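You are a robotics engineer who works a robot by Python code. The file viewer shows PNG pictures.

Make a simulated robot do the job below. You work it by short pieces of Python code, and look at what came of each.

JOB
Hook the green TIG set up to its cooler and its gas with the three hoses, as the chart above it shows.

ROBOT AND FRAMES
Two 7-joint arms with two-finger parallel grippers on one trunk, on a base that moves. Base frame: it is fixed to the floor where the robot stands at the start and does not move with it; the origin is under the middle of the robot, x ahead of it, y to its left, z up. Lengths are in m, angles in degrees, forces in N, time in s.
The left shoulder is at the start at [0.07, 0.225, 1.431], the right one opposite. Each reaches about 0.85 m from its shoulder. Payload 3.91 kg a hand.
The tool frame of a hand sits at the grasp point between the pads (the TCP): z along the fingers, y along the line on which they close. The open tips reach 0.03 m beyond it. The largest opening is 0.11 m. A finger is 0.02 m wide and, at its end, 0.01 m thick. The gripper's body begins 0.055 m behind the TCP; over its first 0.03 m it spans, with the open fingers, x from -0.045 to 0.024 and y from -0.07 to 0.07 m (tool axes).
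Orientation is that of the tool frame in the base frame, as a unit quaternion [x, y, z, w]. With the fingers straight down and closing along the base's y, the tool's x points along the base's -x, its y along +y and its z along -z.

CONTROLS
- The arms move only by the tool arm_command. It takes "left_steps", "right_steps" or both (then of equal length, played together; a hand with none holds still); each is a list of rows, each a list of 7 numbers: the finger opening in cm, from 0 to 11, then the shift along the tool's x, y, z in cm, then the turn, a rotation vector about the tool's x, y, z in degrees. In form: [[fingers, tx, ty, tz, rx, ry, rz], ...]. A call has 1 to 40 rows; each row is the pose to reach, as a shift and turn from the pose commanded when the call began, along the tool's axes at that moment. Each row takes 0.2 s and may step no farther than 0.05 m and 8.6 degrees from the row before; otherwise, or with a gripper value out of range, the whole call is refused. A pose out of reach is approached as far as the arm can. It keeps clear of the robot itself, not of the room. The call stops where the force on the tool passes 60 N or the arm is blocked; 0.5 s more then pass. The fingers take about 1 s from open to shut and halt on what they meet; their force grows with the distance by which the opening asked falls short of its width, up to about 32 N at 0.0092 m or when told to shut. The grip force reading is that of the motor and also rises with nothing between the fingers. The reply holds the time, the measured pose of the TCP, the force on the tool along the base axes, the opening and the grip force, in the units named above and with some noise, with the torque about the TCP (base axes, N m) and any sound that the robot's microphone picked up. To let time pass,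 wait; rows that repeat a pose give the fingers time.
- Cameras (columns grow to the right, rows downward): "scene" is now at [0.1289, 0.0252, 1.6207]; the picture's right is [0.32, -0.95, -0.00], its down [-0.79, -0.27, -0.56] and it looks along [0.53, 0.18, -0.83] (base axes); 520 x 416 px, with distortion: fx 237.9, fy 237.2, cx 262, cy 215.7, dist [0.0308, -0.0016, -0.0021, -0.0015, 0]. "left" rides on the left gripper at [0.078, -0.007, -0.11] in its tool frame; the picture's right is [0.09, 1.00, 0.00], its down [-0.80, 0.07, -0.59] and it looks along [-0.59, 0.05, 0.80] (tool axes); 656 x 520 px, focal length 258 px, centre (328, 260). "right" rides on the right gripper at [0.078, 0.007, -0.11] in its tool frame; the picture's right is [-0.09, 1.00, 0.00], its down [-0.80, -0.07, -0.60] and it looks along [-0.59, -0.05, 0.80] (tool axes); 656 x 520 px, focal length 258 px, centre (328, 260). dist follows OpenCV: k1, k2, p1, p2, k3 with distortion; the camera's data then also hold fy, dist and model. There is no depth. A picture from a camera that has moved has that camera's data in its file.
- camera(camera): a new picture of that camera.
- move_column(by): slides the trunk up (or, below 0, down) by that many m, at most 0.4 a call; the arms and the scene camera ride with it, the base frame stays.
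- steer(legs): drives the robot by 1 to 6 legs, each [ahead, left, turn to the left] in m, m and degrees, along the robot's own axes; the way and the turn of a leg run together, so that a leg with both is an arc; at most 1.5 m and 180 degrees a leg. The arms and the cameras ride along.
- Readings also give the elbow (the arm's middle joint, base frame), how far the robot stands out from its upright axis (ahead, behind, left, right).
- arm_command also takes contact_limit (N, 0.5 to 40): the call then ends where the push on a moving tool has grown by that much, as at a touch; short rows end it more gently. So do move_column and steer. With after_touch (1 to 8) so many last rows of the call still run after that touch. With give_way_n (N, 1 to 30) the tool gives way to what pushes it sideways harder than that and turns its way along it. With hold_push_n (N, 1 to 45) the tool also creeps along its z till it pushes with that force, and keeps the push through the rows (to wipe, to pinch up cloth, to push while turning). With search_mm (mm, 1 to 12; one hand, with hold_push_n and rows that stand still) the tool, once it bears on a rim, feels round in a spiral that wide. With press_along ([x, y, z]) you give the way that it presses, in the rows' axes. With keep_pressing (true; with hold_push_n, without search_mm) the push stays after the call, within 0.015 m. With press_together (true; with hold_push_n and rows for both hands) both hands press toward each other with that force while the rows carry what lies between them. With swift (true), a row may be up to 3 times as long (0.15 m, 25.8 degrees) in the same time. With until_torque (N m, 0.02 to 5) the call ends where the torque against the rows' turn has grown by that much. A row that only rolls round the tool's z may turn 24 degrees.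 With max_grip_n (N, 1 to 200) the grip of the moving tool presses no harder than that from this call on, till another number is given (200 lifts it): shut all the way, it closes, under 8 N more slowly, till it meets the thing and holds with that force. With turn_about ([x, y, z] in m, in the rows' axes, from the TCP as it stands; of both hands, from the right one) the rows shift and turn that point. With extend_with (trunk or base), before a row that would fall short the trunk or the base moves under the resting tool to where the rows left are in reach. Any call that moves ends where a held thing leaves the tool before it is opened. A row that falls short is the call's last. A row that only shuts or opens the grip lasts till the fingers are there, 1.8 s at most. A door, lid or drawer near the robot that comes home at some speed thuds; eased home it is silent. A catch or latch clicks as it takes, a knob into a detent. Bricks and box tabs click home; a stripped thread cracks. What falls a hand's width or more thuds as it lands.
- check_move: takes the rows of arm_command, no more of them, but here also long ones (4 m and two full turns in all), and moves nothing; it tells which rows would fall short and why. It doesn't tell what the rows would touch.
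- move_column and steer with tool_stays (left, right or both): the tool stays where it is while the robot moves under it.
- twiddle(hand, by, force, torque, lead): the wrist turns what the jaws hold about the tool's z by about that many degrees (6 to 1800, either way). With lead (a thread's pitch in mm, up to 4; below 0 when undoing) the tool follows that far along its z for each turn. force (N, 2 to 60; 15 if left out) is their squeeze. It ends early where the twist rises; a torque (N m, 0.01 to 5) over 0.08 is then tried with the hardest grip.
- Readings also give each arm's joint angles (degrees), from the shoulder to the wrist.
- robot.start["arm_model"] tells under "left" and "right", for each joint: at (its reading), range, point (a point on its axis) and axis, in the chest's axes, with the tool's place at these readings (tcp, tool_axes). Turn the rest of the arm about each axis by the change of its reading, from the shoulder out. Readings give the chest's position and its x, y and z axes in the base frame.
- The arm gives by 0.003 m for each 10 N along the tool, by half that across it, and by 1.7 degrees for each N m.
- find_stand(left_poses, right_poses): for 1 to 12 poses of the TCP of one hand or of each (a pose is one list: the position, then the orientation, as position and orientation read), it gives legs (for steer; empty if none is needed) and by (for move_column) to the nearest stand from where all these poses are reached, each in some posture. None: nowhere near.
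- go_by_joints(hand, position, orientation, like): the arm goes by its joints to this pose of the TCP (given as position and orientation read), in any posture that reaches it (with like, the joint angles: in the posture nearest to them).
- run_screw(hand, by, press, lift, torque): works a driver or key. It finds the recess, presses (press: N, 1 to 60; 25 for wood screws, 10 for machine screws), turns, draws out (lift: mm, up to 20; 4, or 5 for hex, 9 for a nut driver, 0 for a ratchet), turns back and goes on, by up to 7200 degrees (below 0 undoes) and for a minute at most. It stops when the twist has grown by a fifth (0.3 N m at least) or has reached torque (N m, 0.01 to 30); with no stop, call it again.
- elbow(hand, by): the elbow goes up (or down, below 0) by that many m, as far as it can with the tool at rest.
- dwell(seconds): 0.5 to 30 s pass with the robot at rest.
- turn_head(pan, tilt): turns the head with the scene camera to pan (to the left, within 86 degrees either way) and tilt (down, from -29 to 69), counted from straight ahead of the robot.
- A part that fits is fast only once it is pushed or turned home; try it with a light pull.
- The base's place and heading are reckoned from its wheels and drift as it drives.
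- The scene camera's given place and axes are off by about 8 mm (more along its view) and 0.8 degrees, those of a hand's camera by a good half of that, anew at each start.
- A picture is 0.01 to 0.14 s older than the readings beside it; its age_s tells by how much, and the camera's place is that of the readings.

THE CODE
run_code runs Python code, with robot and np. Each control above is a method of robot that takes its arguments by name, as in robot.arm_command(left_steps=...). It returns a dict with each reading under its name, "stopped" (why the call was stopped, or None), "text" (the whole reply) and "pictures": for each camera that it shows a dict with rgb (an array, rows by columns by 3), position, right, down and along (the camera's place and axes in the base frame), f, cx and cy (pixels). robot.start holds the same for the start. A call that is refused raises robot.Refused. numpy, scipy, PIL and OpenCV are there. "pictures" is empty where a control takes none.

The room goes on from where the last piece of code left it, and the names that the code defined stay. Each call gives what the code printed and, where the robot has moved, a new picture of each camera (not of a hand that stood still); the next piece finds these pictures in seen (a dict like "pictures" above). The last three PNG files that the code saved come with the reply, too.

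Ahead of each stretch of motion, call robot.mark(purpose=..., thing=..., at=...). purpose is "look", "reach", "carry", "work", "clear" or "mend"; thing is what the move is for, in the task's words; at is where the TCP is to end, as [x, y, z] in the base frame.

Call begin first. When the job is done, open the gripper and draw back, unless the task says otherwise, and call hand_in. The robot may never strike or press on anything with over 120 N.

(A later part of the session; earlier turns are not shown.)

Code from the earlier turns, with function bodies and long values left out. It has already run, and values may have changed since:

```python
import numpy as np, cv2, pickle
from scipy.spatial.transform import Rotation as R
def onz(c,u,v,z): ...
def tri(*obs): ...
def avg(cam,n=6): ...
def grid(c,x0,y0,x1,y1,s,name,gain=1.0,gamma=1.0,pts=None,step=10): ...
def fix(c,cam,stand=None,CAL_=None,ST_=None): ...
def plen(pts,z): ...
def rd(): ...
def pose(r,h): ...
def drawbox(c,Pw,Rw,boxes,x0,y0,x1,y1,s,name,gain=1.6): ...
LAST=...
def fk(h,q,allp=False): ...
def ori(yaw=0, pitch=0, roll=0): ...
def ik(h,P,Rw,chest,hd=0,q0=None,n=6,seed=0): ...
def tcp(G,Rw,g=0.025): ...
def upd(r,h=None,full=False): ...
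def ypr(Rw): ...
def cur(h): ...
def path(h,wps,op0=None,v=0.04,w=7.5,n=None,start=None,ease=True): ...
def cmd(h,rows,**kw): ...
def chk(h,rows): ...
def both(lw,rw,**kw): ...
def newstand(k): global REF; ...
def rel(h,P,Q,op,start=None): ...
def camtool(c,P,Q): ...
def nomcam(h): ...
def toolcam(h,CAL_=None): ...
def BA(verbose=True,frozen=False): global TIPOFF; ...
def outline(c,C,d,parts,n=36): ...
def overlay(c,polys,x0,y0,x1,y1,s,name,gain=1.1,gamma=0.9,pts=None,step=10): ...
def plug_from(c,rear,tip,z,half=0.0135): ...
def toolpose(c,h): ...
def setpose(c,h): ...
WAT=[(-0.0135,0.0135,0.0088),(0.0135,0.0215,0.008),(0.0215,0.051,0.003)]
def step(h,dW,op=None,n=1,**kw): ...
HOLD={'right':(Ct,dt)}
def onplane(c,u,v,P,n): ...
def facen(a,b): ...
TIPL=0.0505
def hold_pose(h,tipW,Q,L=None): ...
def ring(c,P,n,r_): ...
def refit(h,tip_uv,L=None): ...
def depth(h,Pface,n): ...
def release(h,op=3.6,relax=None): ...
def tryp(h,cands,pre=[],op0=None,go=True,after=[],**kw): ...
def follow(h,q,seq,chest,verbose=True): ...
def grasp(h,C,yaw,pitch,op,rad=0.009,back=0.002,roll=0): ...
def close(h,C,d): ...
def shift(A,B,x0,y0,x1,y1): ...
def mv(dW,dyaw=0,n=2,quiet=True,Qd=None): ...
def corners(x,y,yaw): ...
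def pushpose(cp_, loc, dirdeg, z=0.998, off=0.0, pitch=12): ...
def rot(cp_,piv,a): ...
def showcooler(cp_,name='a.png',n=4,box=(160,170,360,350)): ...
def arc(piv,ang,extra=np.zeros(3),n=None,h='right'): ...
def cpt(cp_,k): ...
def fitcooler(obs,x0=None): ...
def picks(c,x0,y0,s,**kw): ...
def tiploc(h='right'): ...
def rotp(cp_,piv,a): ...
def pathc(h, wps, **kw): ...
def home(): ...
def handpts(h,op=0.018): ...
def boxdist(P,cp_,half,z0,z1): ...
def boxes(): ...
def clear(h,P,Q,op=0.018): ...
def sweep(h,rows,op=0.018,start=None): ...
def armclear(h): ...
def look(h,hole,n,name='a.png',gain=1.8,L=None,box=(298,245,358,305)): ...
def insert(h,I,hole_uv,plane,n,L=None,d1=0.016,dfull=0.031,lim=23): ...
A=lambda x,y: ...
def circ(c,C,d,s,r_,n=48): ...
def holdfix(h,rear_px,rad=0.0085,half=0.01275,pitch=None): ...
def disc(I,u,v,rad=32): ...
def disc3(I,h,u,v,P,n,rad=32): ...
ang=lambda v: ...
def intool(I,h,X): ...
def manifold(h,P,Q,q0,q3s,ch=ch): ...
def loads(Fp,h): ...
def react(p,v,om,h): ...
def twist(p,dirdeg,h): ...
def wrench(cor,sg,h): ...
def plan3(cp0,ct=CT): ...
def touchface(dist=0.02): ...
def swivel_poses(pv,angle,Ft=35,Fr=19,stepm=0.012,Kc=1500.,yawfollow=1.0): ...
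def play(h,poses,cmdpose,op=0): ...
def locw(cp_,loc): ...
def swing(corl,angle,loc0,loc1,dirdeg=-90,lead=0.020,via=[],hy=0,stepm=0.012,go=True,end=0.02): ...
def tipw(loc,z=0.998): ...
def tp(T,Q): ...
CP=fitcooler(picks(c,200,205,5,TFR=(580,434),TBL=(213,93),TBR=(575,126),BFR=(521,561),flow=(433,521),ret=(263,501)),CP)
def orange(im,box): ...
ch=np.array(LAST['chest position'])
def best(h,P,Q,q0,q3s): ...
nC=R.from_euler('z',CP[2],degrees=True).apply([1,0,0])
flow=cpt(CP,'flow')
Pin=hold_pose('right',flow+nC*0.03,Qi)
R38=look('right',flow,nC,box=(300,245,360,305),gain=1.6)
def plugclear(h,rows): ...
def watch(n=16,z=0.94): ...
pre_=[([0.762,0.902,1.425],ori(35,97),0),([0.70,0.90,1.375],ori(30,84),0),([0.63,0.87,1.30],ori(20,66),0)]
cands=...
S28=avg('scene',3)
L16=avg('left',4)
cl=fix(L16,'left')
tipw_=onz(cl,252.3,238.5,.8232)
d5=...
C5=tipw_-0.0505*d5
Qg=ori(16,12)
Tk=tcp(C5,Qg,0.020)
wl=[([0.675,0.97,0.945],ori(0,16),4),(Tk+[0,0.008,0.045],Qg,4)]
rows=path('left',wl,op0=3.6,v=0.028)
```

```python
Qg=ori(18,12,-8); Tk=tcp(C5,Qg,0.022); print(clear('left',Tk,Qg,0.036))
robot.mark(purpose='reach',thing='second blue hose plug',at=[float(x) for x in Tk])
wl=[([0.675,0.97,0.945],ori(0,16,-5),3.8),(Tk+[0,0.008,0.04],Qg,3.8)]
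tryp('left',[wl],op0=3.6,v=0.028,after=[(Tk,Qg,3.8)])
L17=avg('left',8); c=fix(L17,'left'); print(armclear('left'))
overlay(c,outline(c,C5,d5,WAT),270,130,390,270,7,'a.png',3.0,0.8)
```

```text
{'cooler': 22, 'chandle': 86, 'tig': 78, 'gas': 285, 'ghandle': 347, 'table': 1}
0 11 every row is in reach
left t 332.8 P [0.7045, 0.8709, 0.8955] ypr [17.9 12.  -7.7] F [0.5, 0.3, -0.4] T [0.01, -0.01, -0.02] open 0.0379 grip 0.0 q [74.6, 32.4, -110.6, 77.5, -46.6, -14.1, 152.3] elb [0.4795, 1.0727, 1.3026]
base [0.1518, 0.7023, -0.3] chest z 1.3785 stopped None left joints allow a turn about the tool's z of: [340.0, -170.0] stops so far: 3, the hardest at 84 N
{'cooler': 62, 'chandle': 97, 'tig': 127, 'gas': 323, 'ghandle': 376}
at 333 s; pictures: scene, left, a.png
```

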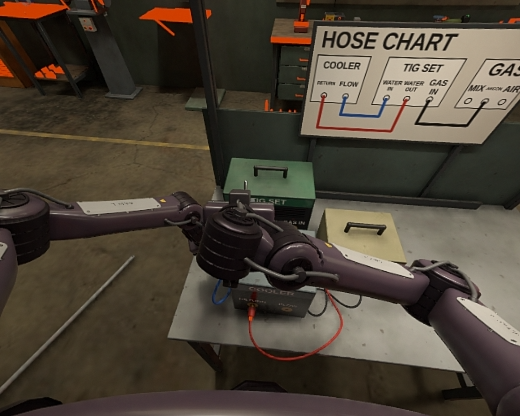

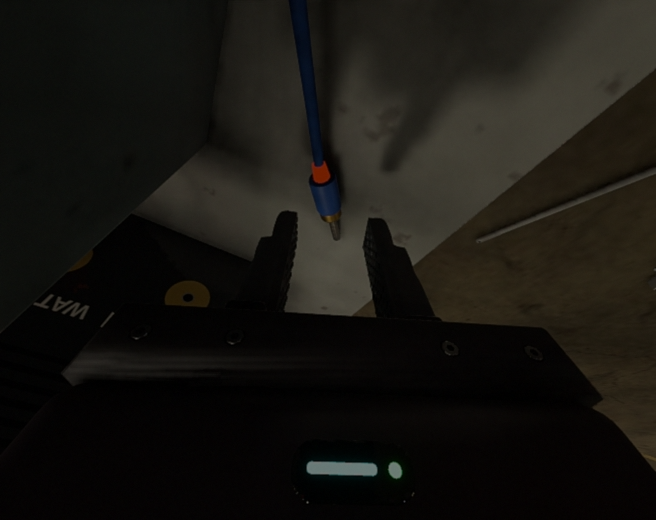

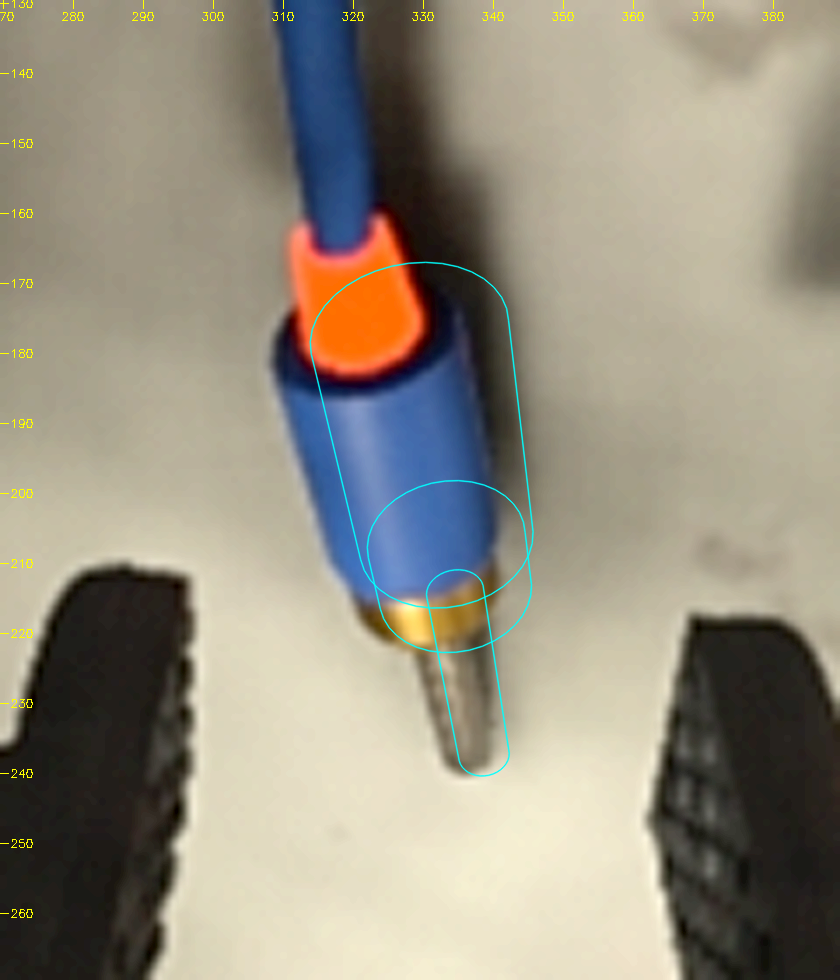

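```python
A_,e=tri((c,321.8,177),(cl,211.8,229.6)); B_,e2=tri((c,336.6,238.5),(cl,252.3,238.5)); d5=(B_-A_)/np.linalg.norm(B_-A_); print(A_,e,B_,e2,np.linalg.norm(B_-A_),ang(d5),np.degrees(np.arcsin(d5[2])))
C5=A_+0.0135*d5; print(C5)
overlay(c,outline(c,C5,d5,WAT),295,150,360,250,10,'a.png',3.0,0.8); overlay(cl,outline(cl,C5,d5,WAT),190,210,270,260,12,'b.png',3.0,0.8)
for yg,ro in ((22,-8),(26,-8),(22,-5)):
    Qg=ori(yg,14,ro); Tk=tcp(C5,Qg,0.0225); print(yg,ro,Tk,clear('left',Tk,Qg,0.03),Qg.inv().apply(d5))
```

```text
[0.7037 0.8534 0.8342] [0.0001 0.0001] [0.756  0.8859 0.8228] [0.0008 0.0008] 0.06267131991220355 31.840852584927042 -10.442639285595046
[0.7149 0.8604 0.8317]
22 -8 [0.7088 0.8612 0.8534] {'cooler': 17, 'chandle': 76, 'tig': 75, 'gas': 281, 'ghandle': 340, 'table': -1} [-0.9024  0.1917  0.3859]
26 -8 [0.7087 0.8608 0.8534] {'cooler': 10, 'chandle': 71, 'tig': 74, 'gas': 280, 'ghandle': 338, 'table': -1} [-0.9092  0.1243  0.3973]
22 -5 [0.7092 0.8601 0.8535] {'cooler': 12, 'chandle': 66, 'tig': 73, 'gas': 276, 'ghandle': 334, 'table': 0} [-0.9     0.1832  0.3954]
at 333 s; pictures: a.png, b.png
```

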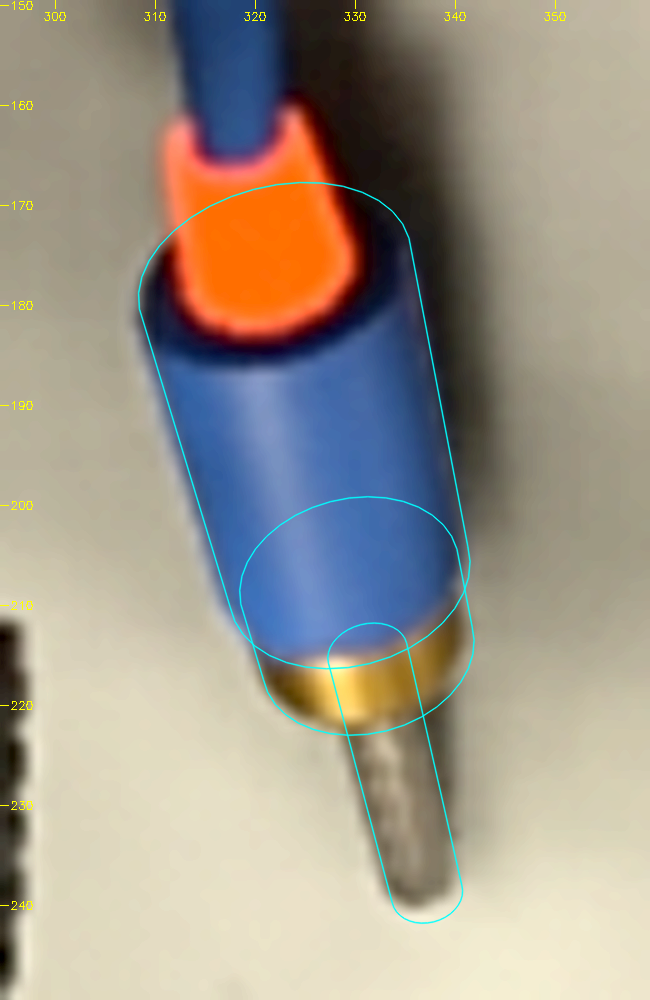

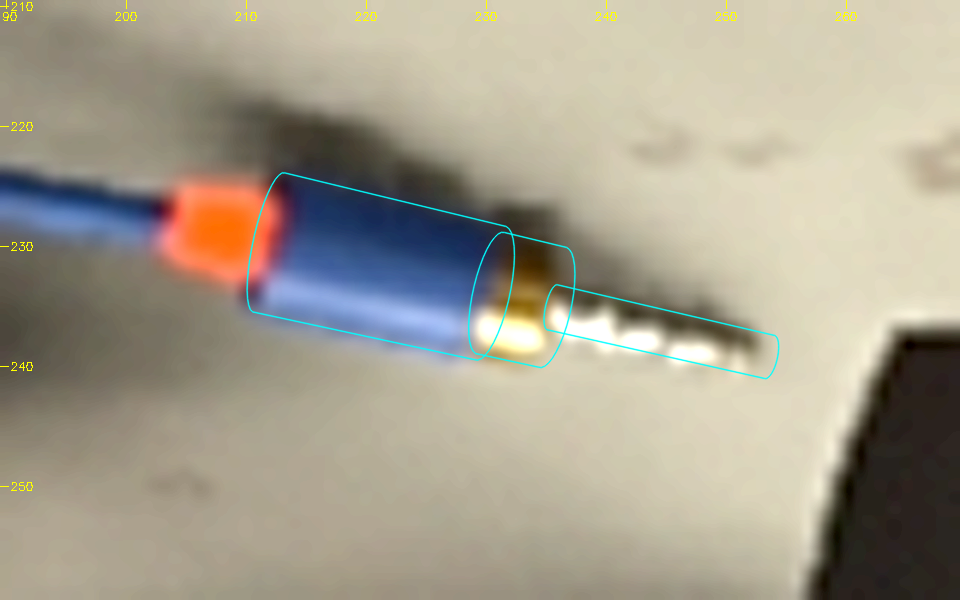

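```python
Qg=ori(22,13,-5); lf=np.array([-np.sin(np.radians(22)),np.cos(np.radians(22)),0]); Tk=tcp(C5+0.001*lf,Qg,0.0222)
cmd('left',path('left',[(Tk+[0,0,0.008],Qg,3.1)],v=0.02))
L18=avg('left',6); P0,Q0=setpose(L18,'left'); lat=np.r_[(Tk-P0)[:2],0]; print(lat,P0-Tk)
n=int(np.ceil((P0[2]-Tk[2]+0.003)/0.002))
r=cmd('left',[[3.1]+(Q0.inv().apply(lat+[0,0,-0.002*k])*100).tolist()+[0,0,0] for k in range(1,n+1)],contact_limit=2.5)
L19=avg('left',6); c=fix(L19,'left'); overlay(c,outline(c,C5,d5,WAT),280,180,380,290,8,'a.png',3.2,0.8); print(intool(L19,'left',C5))
```

```text
left t 334.6 P [0.7112, 0.8631, 0.8594] ypr [21.7 13.  -5.2] F [0.1, -0.3, -0.2] T [-0.01, -0.02, 0.0] open 0.0316 grip 0.0 q [71.2, 25.7, -112.2, 69.0, -45.5, -15.6, 155.6] elb [0.4872, 1.0413, 1.2812]
base [0.1518, 0.7023, -0.3] chest z 1.3783 stopped None left joints allow a turn about the tool's z of: [350.0, -170.0] stops so far: 3, the hardest at 84 N
[-0.0001 -0.0003  0.    ] [0.0001 0.0003 0.0076]
left t 336.1 P [0.71, 0.8622, 0.8534] ypr [21.7 13.  -5.2] F [-0.2, -1.1, 0.3] T [-0.01, 0.07, 0.02] open 0.0316 grip 0.0 q [70.3, 25.2, -112.1, 68.0, -45.0, -15.6, 155.1] elb [0.4888, 1.0381, 1.276]
base [0.1518, 0.7023, -0.3] chest z 1.3783 stopped stopped in row 5 (left hand): the force on the tool changed by as much as was asked; the commanded pose now lies on the row's line, as far along as the tool got left joints allow a turn about the tool's z of: [350.0, -160.0] stops so far: 3, the hardest at 84 N stopped in row 5 (left hand): the force on the tool changed by as much as was asked; the commanded pose now lies on the row's line, as far along as the tool got
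[ 0.0006 -0.0018  0.0232]
at 336 s; pictures: scene, left, a.png
```

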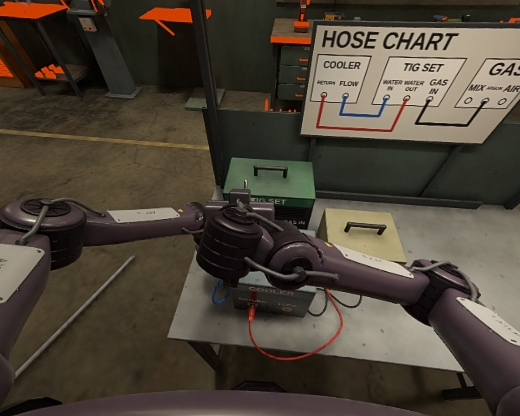

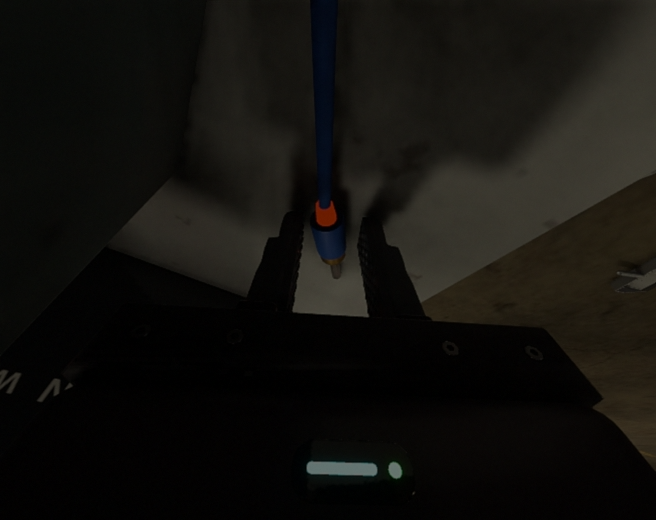

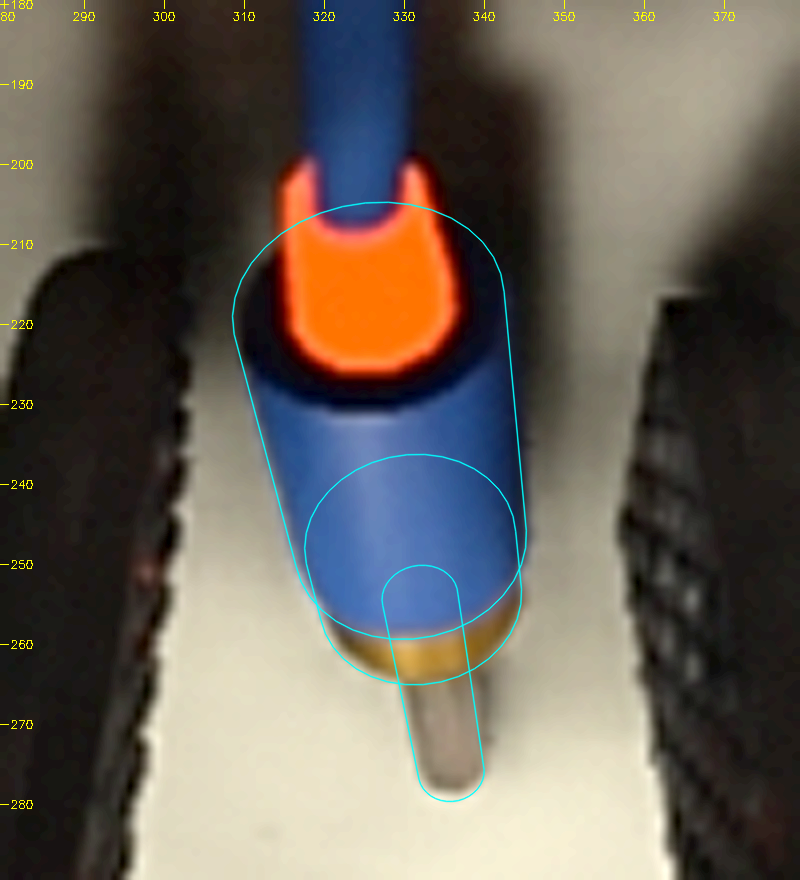

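```python
L20=close('left',C5,d5); Ct,dt=HOLD['left']; c=toolcam('left')
overlay(dict(c,rgb=L20['rgb']),outline(c,Ct,dt,WAT),295,190,365,290,9,'a.png',3.4,0.8,step=5)
PL,QL=cur('left'); Qi=ori(CP[2],13); Ppre=hold_pose('right',flow-nC*0.022,Qi); print(Ppre,clear('right',Ppre,Qi))
Qwt=ori(0,22,-38)
wl=[(PL+[0,0.004,0.025],QL,0),([0.66,0.875,0.90],ori(8,18,-22),0),([0.62,0.865,0.90],Qwt,0)]
wr_=[([0.52,0.70,1.16],ori(-3,36),0),([0.45,0.655,1.06],ori(-5,18),0),([0.443,0.642,0.96],Qi,0),(Ppre,Qi,0)]
rr=path('right',wr_,op0=0,v=0.025); rl=path('left',wl,op0=0,n=12); rl=rl+[rl[-1]]*(len(rr)-len(rl))
print(len(rr),sweep('right',rr),plugclear('right',rr)); print(sweep('left',rl),plugclear('left',rl))
print(robot.check_move(left_steps=rl,right_steps=rr)['text'])
follow('right',np.array(LAST['right_joint angles']),[(a_,b_) for a_,b_,_ in wr_],ch);
```

```text
left t 336.9 P [0.7102, 0.8627, 0.8533] ypr [21.7 12.9 -5.2] F [0.7, 0.0, 1.5] T [0.02, 0.01, 0.01] open 0.0166 grip 31.8 q [70.3, 25.2, -112.1, 67.9, -45.0, -15.5, 155.0] elb [0.4841, 1.0367, 1.2763]
base [0.1518, 0.7023, -0.3] chest z 1.3783 stopped None left joints allow a turn about the tool's z of: [350.0, -160.0] stops so far: 3, the hardest at 84 N
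hold [0.0008 0.     0.0235] [-0.9241  0.      0.3822]
[0.448  0.64   0.9022] {'cooler': 44, 'chandle': 139, 'tig': 340, 'gas': 186, 'ghandle': 283, 'table': 51}
18 {'cooler': 44, 'chandle': 103, 'tig': 270, 'gas': 186, 'ghandle': 283, 'table': 51} {'cooler': 21, 'chandle': 87, 'tig': 269, 'gas': 188, 'ghandle': 292}
{'cooler': 18, 'chandle': 74, 'tig': 73, 'gas': 282, 'ghandle': 339, 'table': 15} {'cooler': 65, 'chandle': 181, 'tig': 74, 'gas': 334, 'ghandle': 405}
every row is in reach
2.5 [  27.   19.  -63.  134.    0. -115.   67.] elbow [0.37 0.4  1.12]
0.0 [   9.   30.  -63.  137.   15. -109.   57.] elbow [0.28 0.34 1.11]
0.0 [ -2.  31. -60. 126.  23. -93.  47.] elbow [0.23 0.34 1.11]
0.0 [ -7.  28. -57. 117.  26. -84.  41.] elbow [0.2  0.35 1.11]
at 337 s; pictures: scene, left, a.png
```

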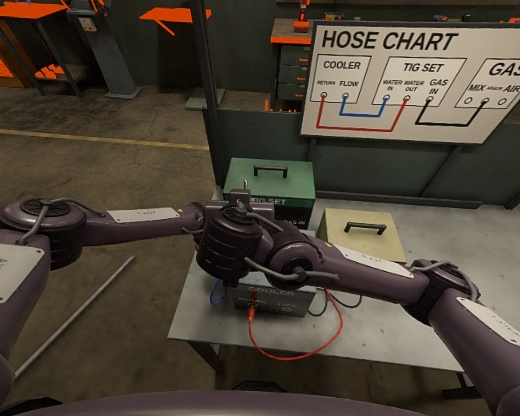

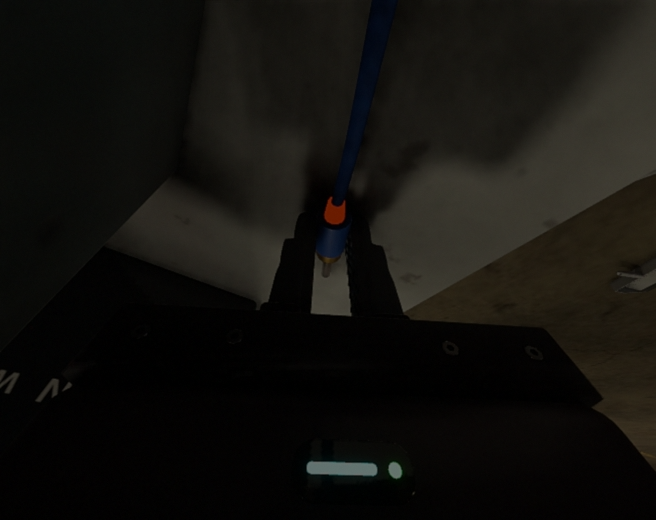

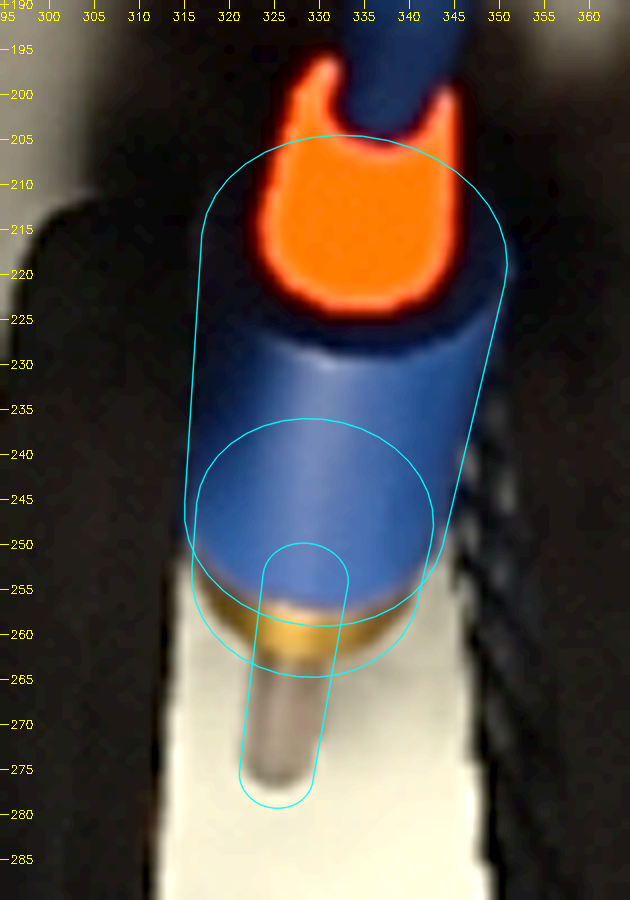

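```python
wr_=[([0.56,0.72,1.145],ori(0,36),0),([0.468,0.69,1.08],ori(-2,22),0),([0.446,0.655,0.99],ori(-5,14),0),(Ppre,Qi,0)]
rr=path('right',wr_,op0=0,v=0.024); rl=path('left',wl,op0=0,n=12); rl=rl+[rl[-1]]*(len(rr)-len(rl))
print(len(rr),sweep('right',rr),plugclear('right',rr))
follow('right',np.array(LAST['right_joint angles']),[(a_,b_) for a_,b_,_ in wr_],ch)
t=robot.check_move(left_steps=rl,right_steps=rr)['text']; print(t)
if 'every' in t:
    robot.mark(purpose='carry',thing='blue hose to FLOW',at=[float(x) for x in Pin])
    r=robot.arm_command(left_steps=rl,right_steps=rr); upd(r)
    R39=look('right',flow,nC,box=(300,245,360,305),gain=1.6)
    S29=avg('scene',3); grid(S29,150,220,350,400,5,'b.png',1.3,0.8,step=20)
```

```text
18 {'cooler': 44, 'chandle': 67, 'tig': 249, 'gas': 186, 'ghandle': 283, 'table': 51} {'cooler': 19, 'chandle': 61, 'tig': 232, 'gas': 188, 'ghandle': 295}
0.0 [  29.   16.  -62.  126.    5. -109.   59.] elbow [0.38 0.41 1.13]
0.0 [  14.   22.  -63.  134.    6. -111.   62.] elbow [0.3  0.38 1.1 ]
0.0 [ -0.  29. -59. 129.  13. -98.  55.] elbow [0.24 0.35 1.11]
0.0 [ -7.  29. -55. 117.  17. -84.  48.] elbow [0.2  0.35 1.11]
every row is in reach
left t 341.6 P [0.6211, 0.8636, 0.8986] ypr [ -0.1  22.4 -37.7] F [-0.5, 0.7, -0.7] T [0.02, -0.05, 0.03] open 0.0166 grip 31.7 q [66.0, 56.5, -117.2, 97.5, -3.8, -1.1, 127.1] elb [0.3877, 1.17, 1.2934]
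right t 341.6 P [0.4516, 0.6384, 0.9019] ypr [-5.1 13.1  0. ] F [-0.4, 0.2, -0.4] T [-0.04, 0.0, -0.01] open 0.0167 grip 32.4 q [-6.9, 29.1, -55.0, 117.7, 14.7, -83.5, 50.0] elb [0.2014, 0.3438, 1.106]
base [0.1518, 0.7023, -0.3] chest z 1.3756 stopped None left joints allow a turn about the tool's z of: [310.0, -50.0] right joints allow a turn about the tool's z of: [190.0, -310.0] stops so far: 3, the hardest at 84 N
P [0.4509 0.6386 0.902 ] [-5.  13.2 -0.1] tip [0.505  0.6339 0.8799] hole-tip [ 0.0189 -0.0005  0.0001] hole px [336.329  291.1948] tip px [333.2 277.3]
at 342 s; pictures: scene, right, left, a.png, b.png
```

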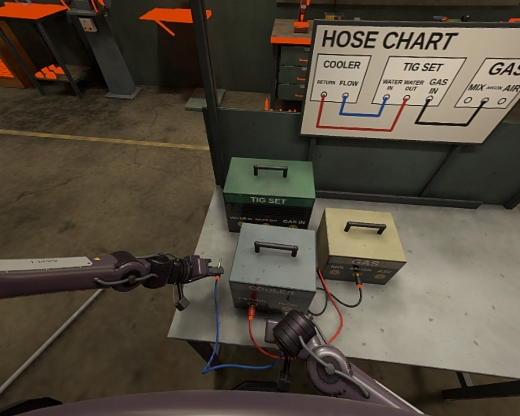

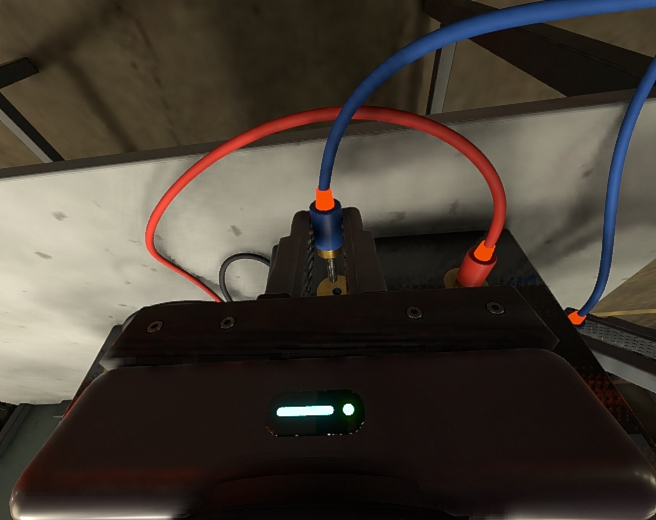

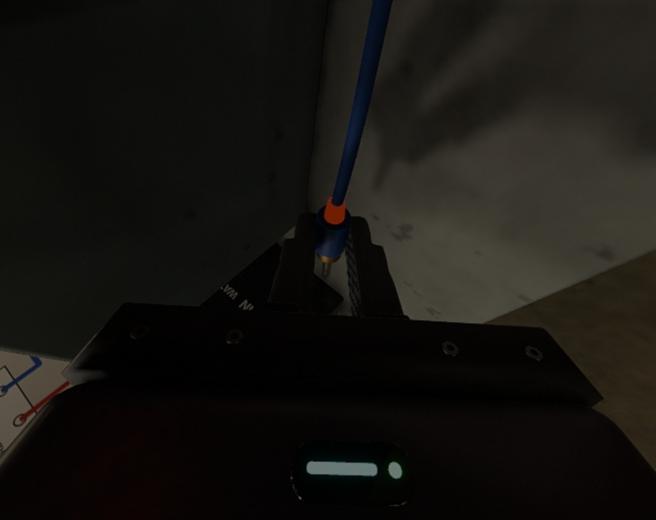

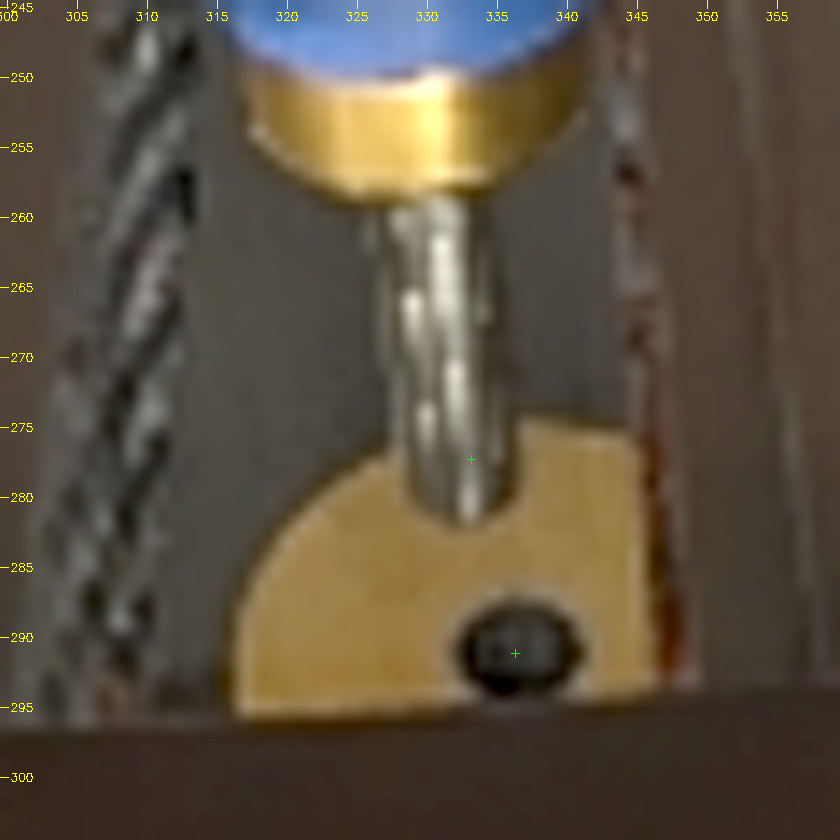

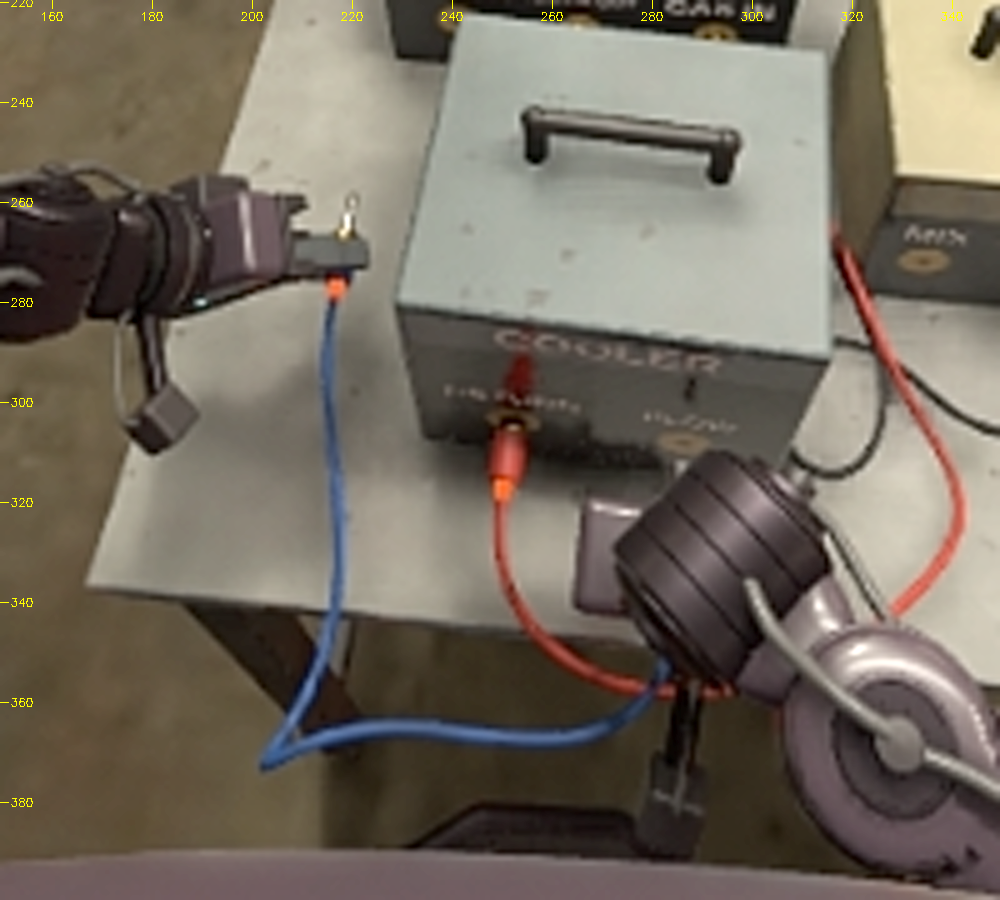

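```python
refit('right',(332.8,278.2)); c=fix(R39,'right')
for off in (0.002,0,-0.002):
    g_=onplane(c,336.5,290.8,flow+nC*off,nC); print(off,g_,np.linalg.norm(g_-onplane(c,316,291,flow+nC*off,nC)))
c38=fix(R38,'right')
for off in (0.002,0,-0.002,-0.004):
    g_=onplane(c38,335.8,278.5,flow+nC*off,nC); l_=onplane(c38,438.7,270,flow+nC*off,nC); r_=onplane(c38,481.5,274,flow+nC*off,nC); print(off,g_,'sp %.4f dia %.4f'%(np.linalg.norm(g_-(l_+r_)/2),np.linalg.norm(l_-r_)))
plC=flow-nC*0.001; hole=onplane(c,336.5,290.8,plC,nC); P0,Q0=setpose(R39,'right'); Ct,dt=HOLD['right']; tip=P0+Q0.apply(Ct+TIPL*dt)
step('right',hole-nC*0.006-tip,n=2)
R40=look('right',hole,nC,box=(305,255,360,305),gain=1.6)
```

```text
turned [-0.9481  0.3663] grip pitch 9.733864054313765
0.002 [0.5259 0.6333 0.8783] 0.016740604692241853
0 [0.5239 0.6335 0.8796] 0.016549885205605533
-0.002 [0.5219 0.6338 0.881 ] 0.016359165718969216
0.002 [0.5259 0.6333 0.8789] sp 0.1016 dia 0.0330
0 [0.5239 0.6336 0.8799] sp 0.1005 dia 0.0326
-0.002 [0.5219 0.6338 0.8808] sp 0.0995 dia 0.0323
-0.004 [0.5199 0.6341 0.8818] sp 0.0984 dia 0.0320
right t 342.5 P [0.4621, 0.6403, 0.8999] ypr [-5.1 13.1  0. ] F [0.4, 0.5, 1.1] T [0.02, -0.03, -0.05] open 0.0167 grip 31.8 q [-7.0, 27.2, -52.9, 116.3, 13.9, -83.6, 48.5] elb [0.2009, 0.3551, 1.1044]
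base [0.1518, 0.7023, -0.3] chest z 1.3756 stopped None right joints allow a turn about the tool's z of: [190.0, -310.0] stops so far: 3, the hardest at 84 N
P [0.4629 0.6405 0.9015] [-5.  13.2  0.1] tip [0.517  0.6356 0.8803] hole-tip [ 0.006  -0.0019 -0.0001] hole px [331.5456 282.9875] tip px [332.8 278.2]
at 342 s; pictures: scene, right, a.png
```

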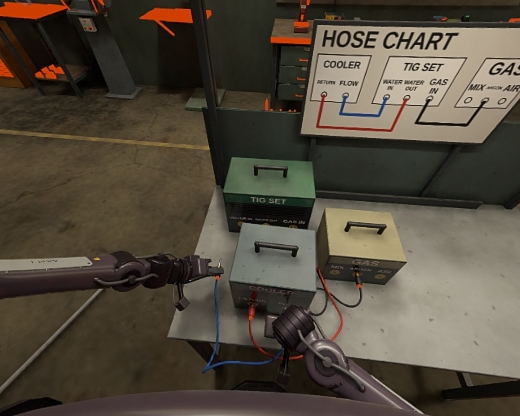

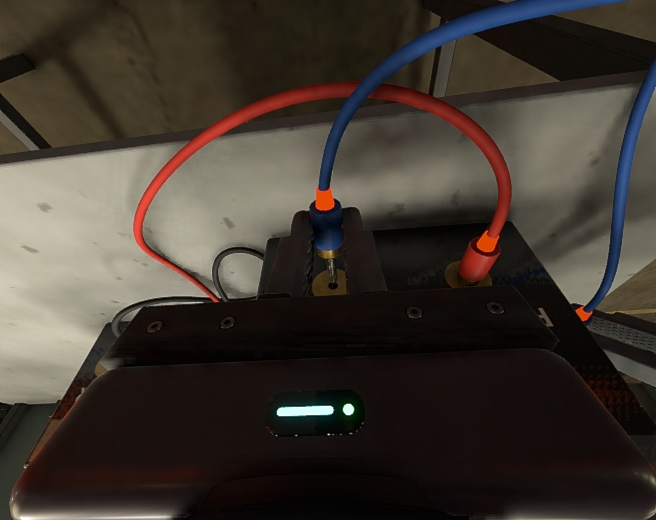

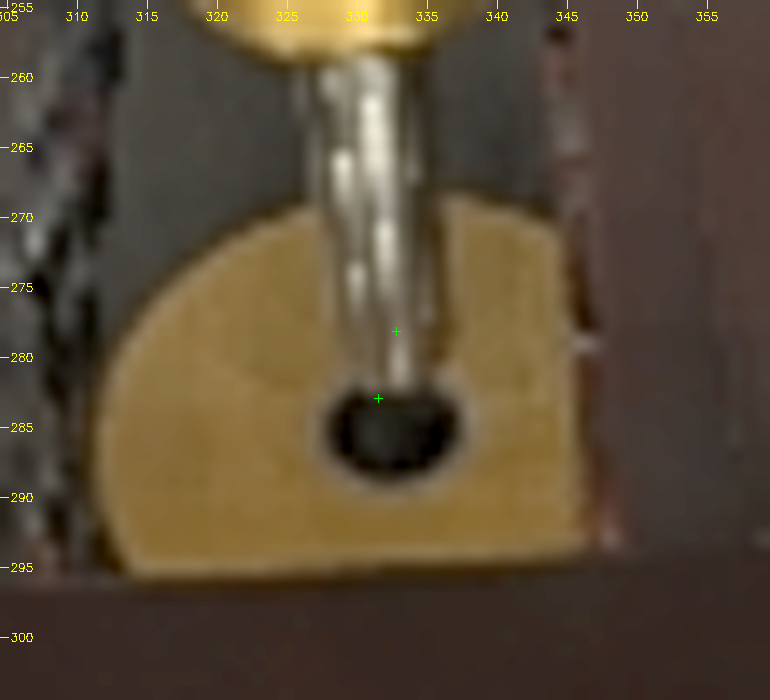

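```python
robot.mark(purpose='work',thing='blue hose into FLOW',at=[float(x) for x in Pin])
c=fix(R40,'right'); P0,Q0=toolpose(R40,'right'); tip=P0+Q0.apply(Ct+TIPL*dt); hole=onplane(c,332.4,285.1,plC,nC); e=hole-tip; gap=e@nC; lat=e-gap*nC; Pface=P0+e; print(gap,lat)
ds=[gap*0.25,gap-0.001]+list(gap+np.array([0.004,0.008,0.012,0.016]))
r=cmd('right',[[0]+(Q0.inv().apply(lat+nC*s_)*100).tolist()+[0,0,0] for s_ in ds],contact_limit=8); print('depth',depth('right',Pface,nC),clear('right',*cur('right')))
R41=avg('right',6); grid(R41,295,185,370,300,8,'a.png',1.8,0.7,step=5)
```

```text
0.00611001690858596 [-0.0001 -0.0008  0.0019]
right t 344.1 P [0.4711, 0.6397, 0.9014] ypr [-4.6 12.8 -0.2] F [-1.6, 0.1, -0.7] T [0.0, 0.11, -0.02] open 0.0167 grip 31.7 q [-7.5, 25.1, -50.1, 115.4, 12.7, -84.3, 46.1] elb [0.2009, 0.3659, 1.0995]
base [0.1519, 0.7023, -0.3] chest z 1.3755 stopped stopped in row 6 (right hand): the force on the tool changed by as much as was asked; the commanded pose now lies on the row's line, as far along as the tool got right joints allow a turn about the tool's z of: [190.0, -300.0] stops so far: 3, the hardest at 84 N stopped in row 6 (right hand): the force on the tool changed by as much as was asked; the commanded pose now lies on the row's line, as far along as the tool got
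depth 0.002123384220797384 {'cooler': 21, 'chandle': 116, 'tig': 316, 'gas': 164, 'ghandle': 262, 'table': 50}
at 344 s; pictures: scene, right, a.png
```

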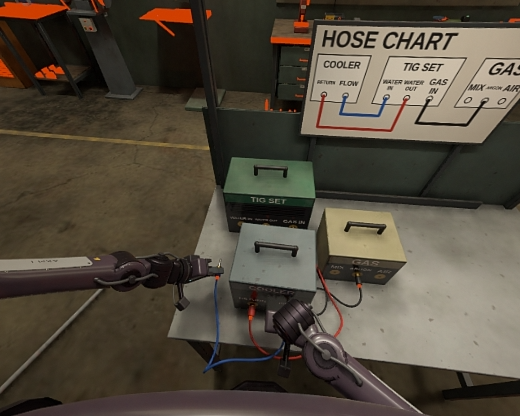

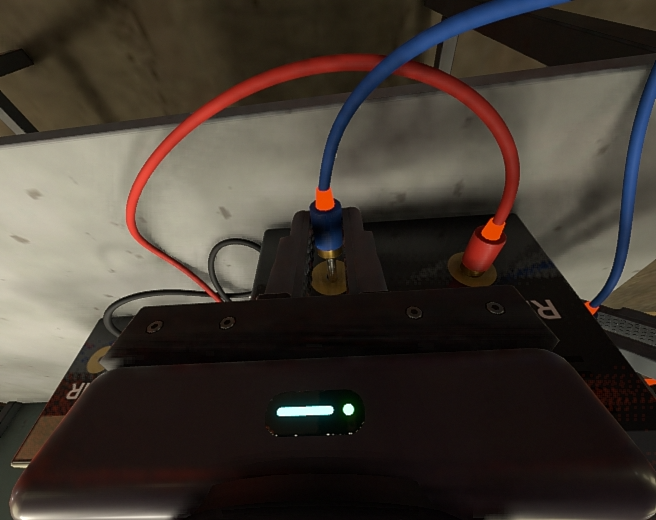

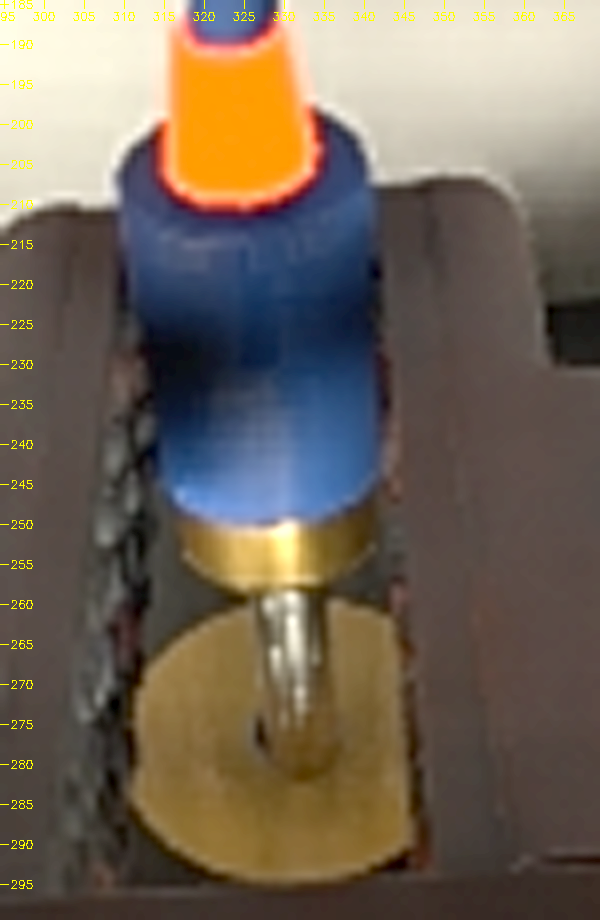

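```python
grid(R41,308,255,352,298,20,'b.png',1.8,0.7,step=5)
c=fix(R41,'right'); P0,Q0=setpose(R41,'right'); pl2=plC+nC*0.001
lat=onplane(c,331.2,276.5,pl2,nC)-onplane(c,332.7,278.5,pl2,nC); print(lat); Pface=P0+lat
rows=[[0]+(Q0.inv().apply(lat*f+nC*s_)*100).tolist()+[0,0,0] for f,s_ in ((0.5,-0.002),(1,-0.001),(1,0.003),(1,0.007),(1,0.011),(1,0.015))]
r=cmd('right',rows,contact_limit=8); print('depth',depth('right',Pface,nC),clear('right',*cur('right')))
R42=avg('right',6); grid(R42,295,185,370,300,8,'a.png',1.8,0.7,step=5)
```

```text
[-0.0001 -0.0011 -0.0019]
right t 346.2 P [0.4821, 0.6385, 0.9001] ypr [-4.9 12.3 -0.4] F [0.1, -1.3, -4.7] T [-0.01, 0.31, -0.05] open 0.0167 grip 32.4 q [-7.7, 23.1, -47.7, 113.8, 12.0, -84.4, 44.6] elb [0.202, 0.3717, 1.0973]
base [0.1519, 0.7023, -0.3] chest z 1.3763 stopped stopped in row 6 (right hand): the force on the tool changed by as much as was asked; the commanded pose now lies on the row's line, as far along as the tool got right joints allow a turn about the tool's z of: [200.0, -300.0] stops so far: 3, the hardest at 84 N stopped in row 6 (right hand): the force on the tool changed by as much as was asked; the commanded pose now lies on the row's line, as far along as the tool got
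depth 0.010249427382990926 {'cooler': 9, 'chandle': 105, 'tig': 305, 'gas': 153, 'ghandle': 251, 'table': 49}
at 346 s; pictures: scene, right, b.png, a.png
```

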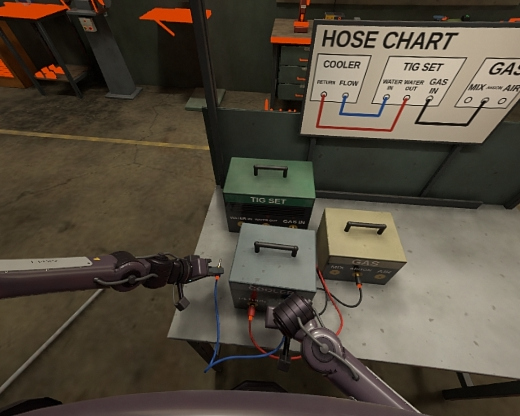

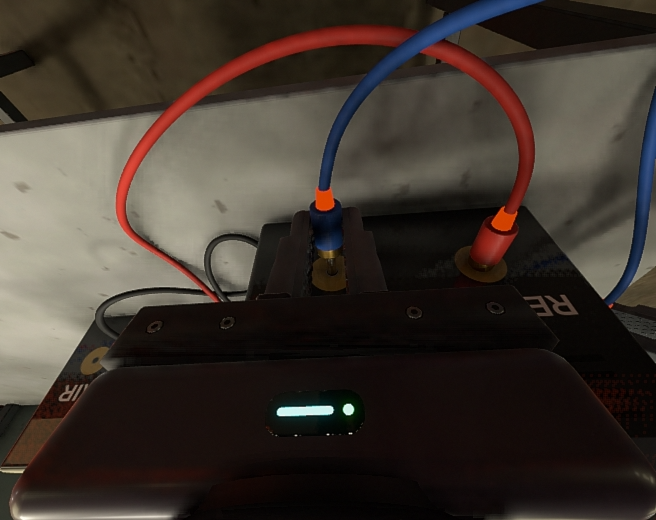

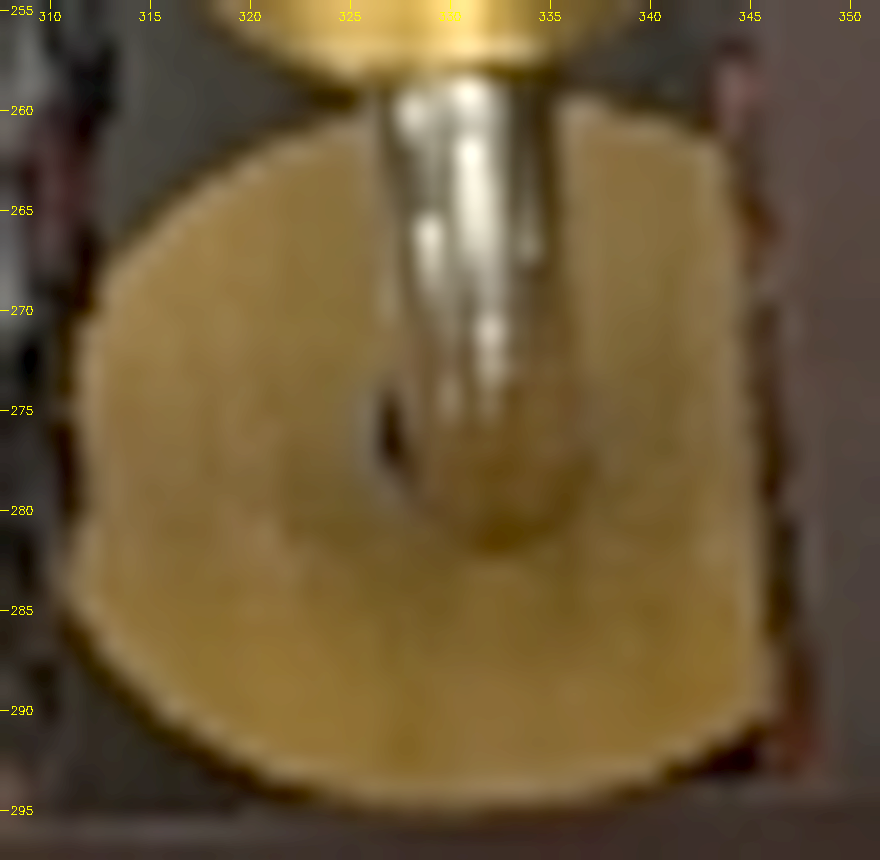

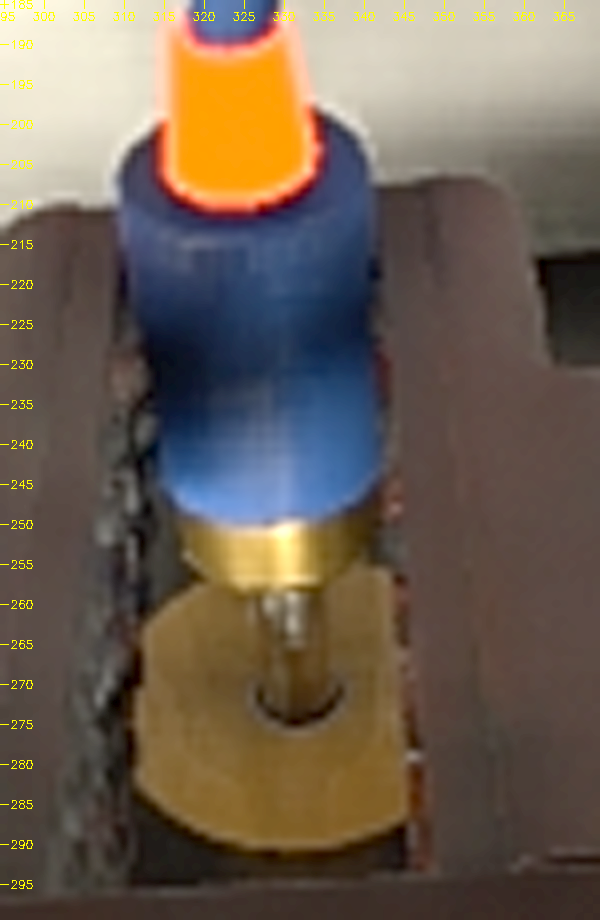

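```python
P0,Q0=setpose(R42,'right'); Cw=P0+Q0.apply(Ct); print(Cw)
rows=[[0,0,0,0,0,0,0]]*2
for k in (1,2,3,4):
    Q_=ori(CP[2],12.8+(25-12.8)*k/4); rows.append(rel('right',Cw+[0,0,0.0002*k]+nC*0.0003*k-Q_.apply(Ct),Q_,0))
r=cmd('right',rows,max_grip_n=4)
R43=avg('right',6); grid(R43,295,185,370,300,8,'a.png',1.8,0.7,step=5)
```

```text
[0.4857 0.6377 0.8748]
right t 347.7 P [0.4789, 0.6386, 0.8994] ypr [-5.  25.5  0.6] F [-1.9, 0.4, 0.0] T [-0.01, 0.07, 0.02] open 0.0177 grip 3.4 q [14.5, 37.6, -80.8, 115.8, 26.8, -77.3, 61.3] elb [0.2897, 0.3124, 1.1332]
base [0.1518, 0.7023, -0.3] chest z 1.3764 stopped None right joints allow a turn about the tool's z of: [200.0, -360.0] stops so far: 3, the hardest at 84 N
at 348 s; pictures: scene, right, a.png
```

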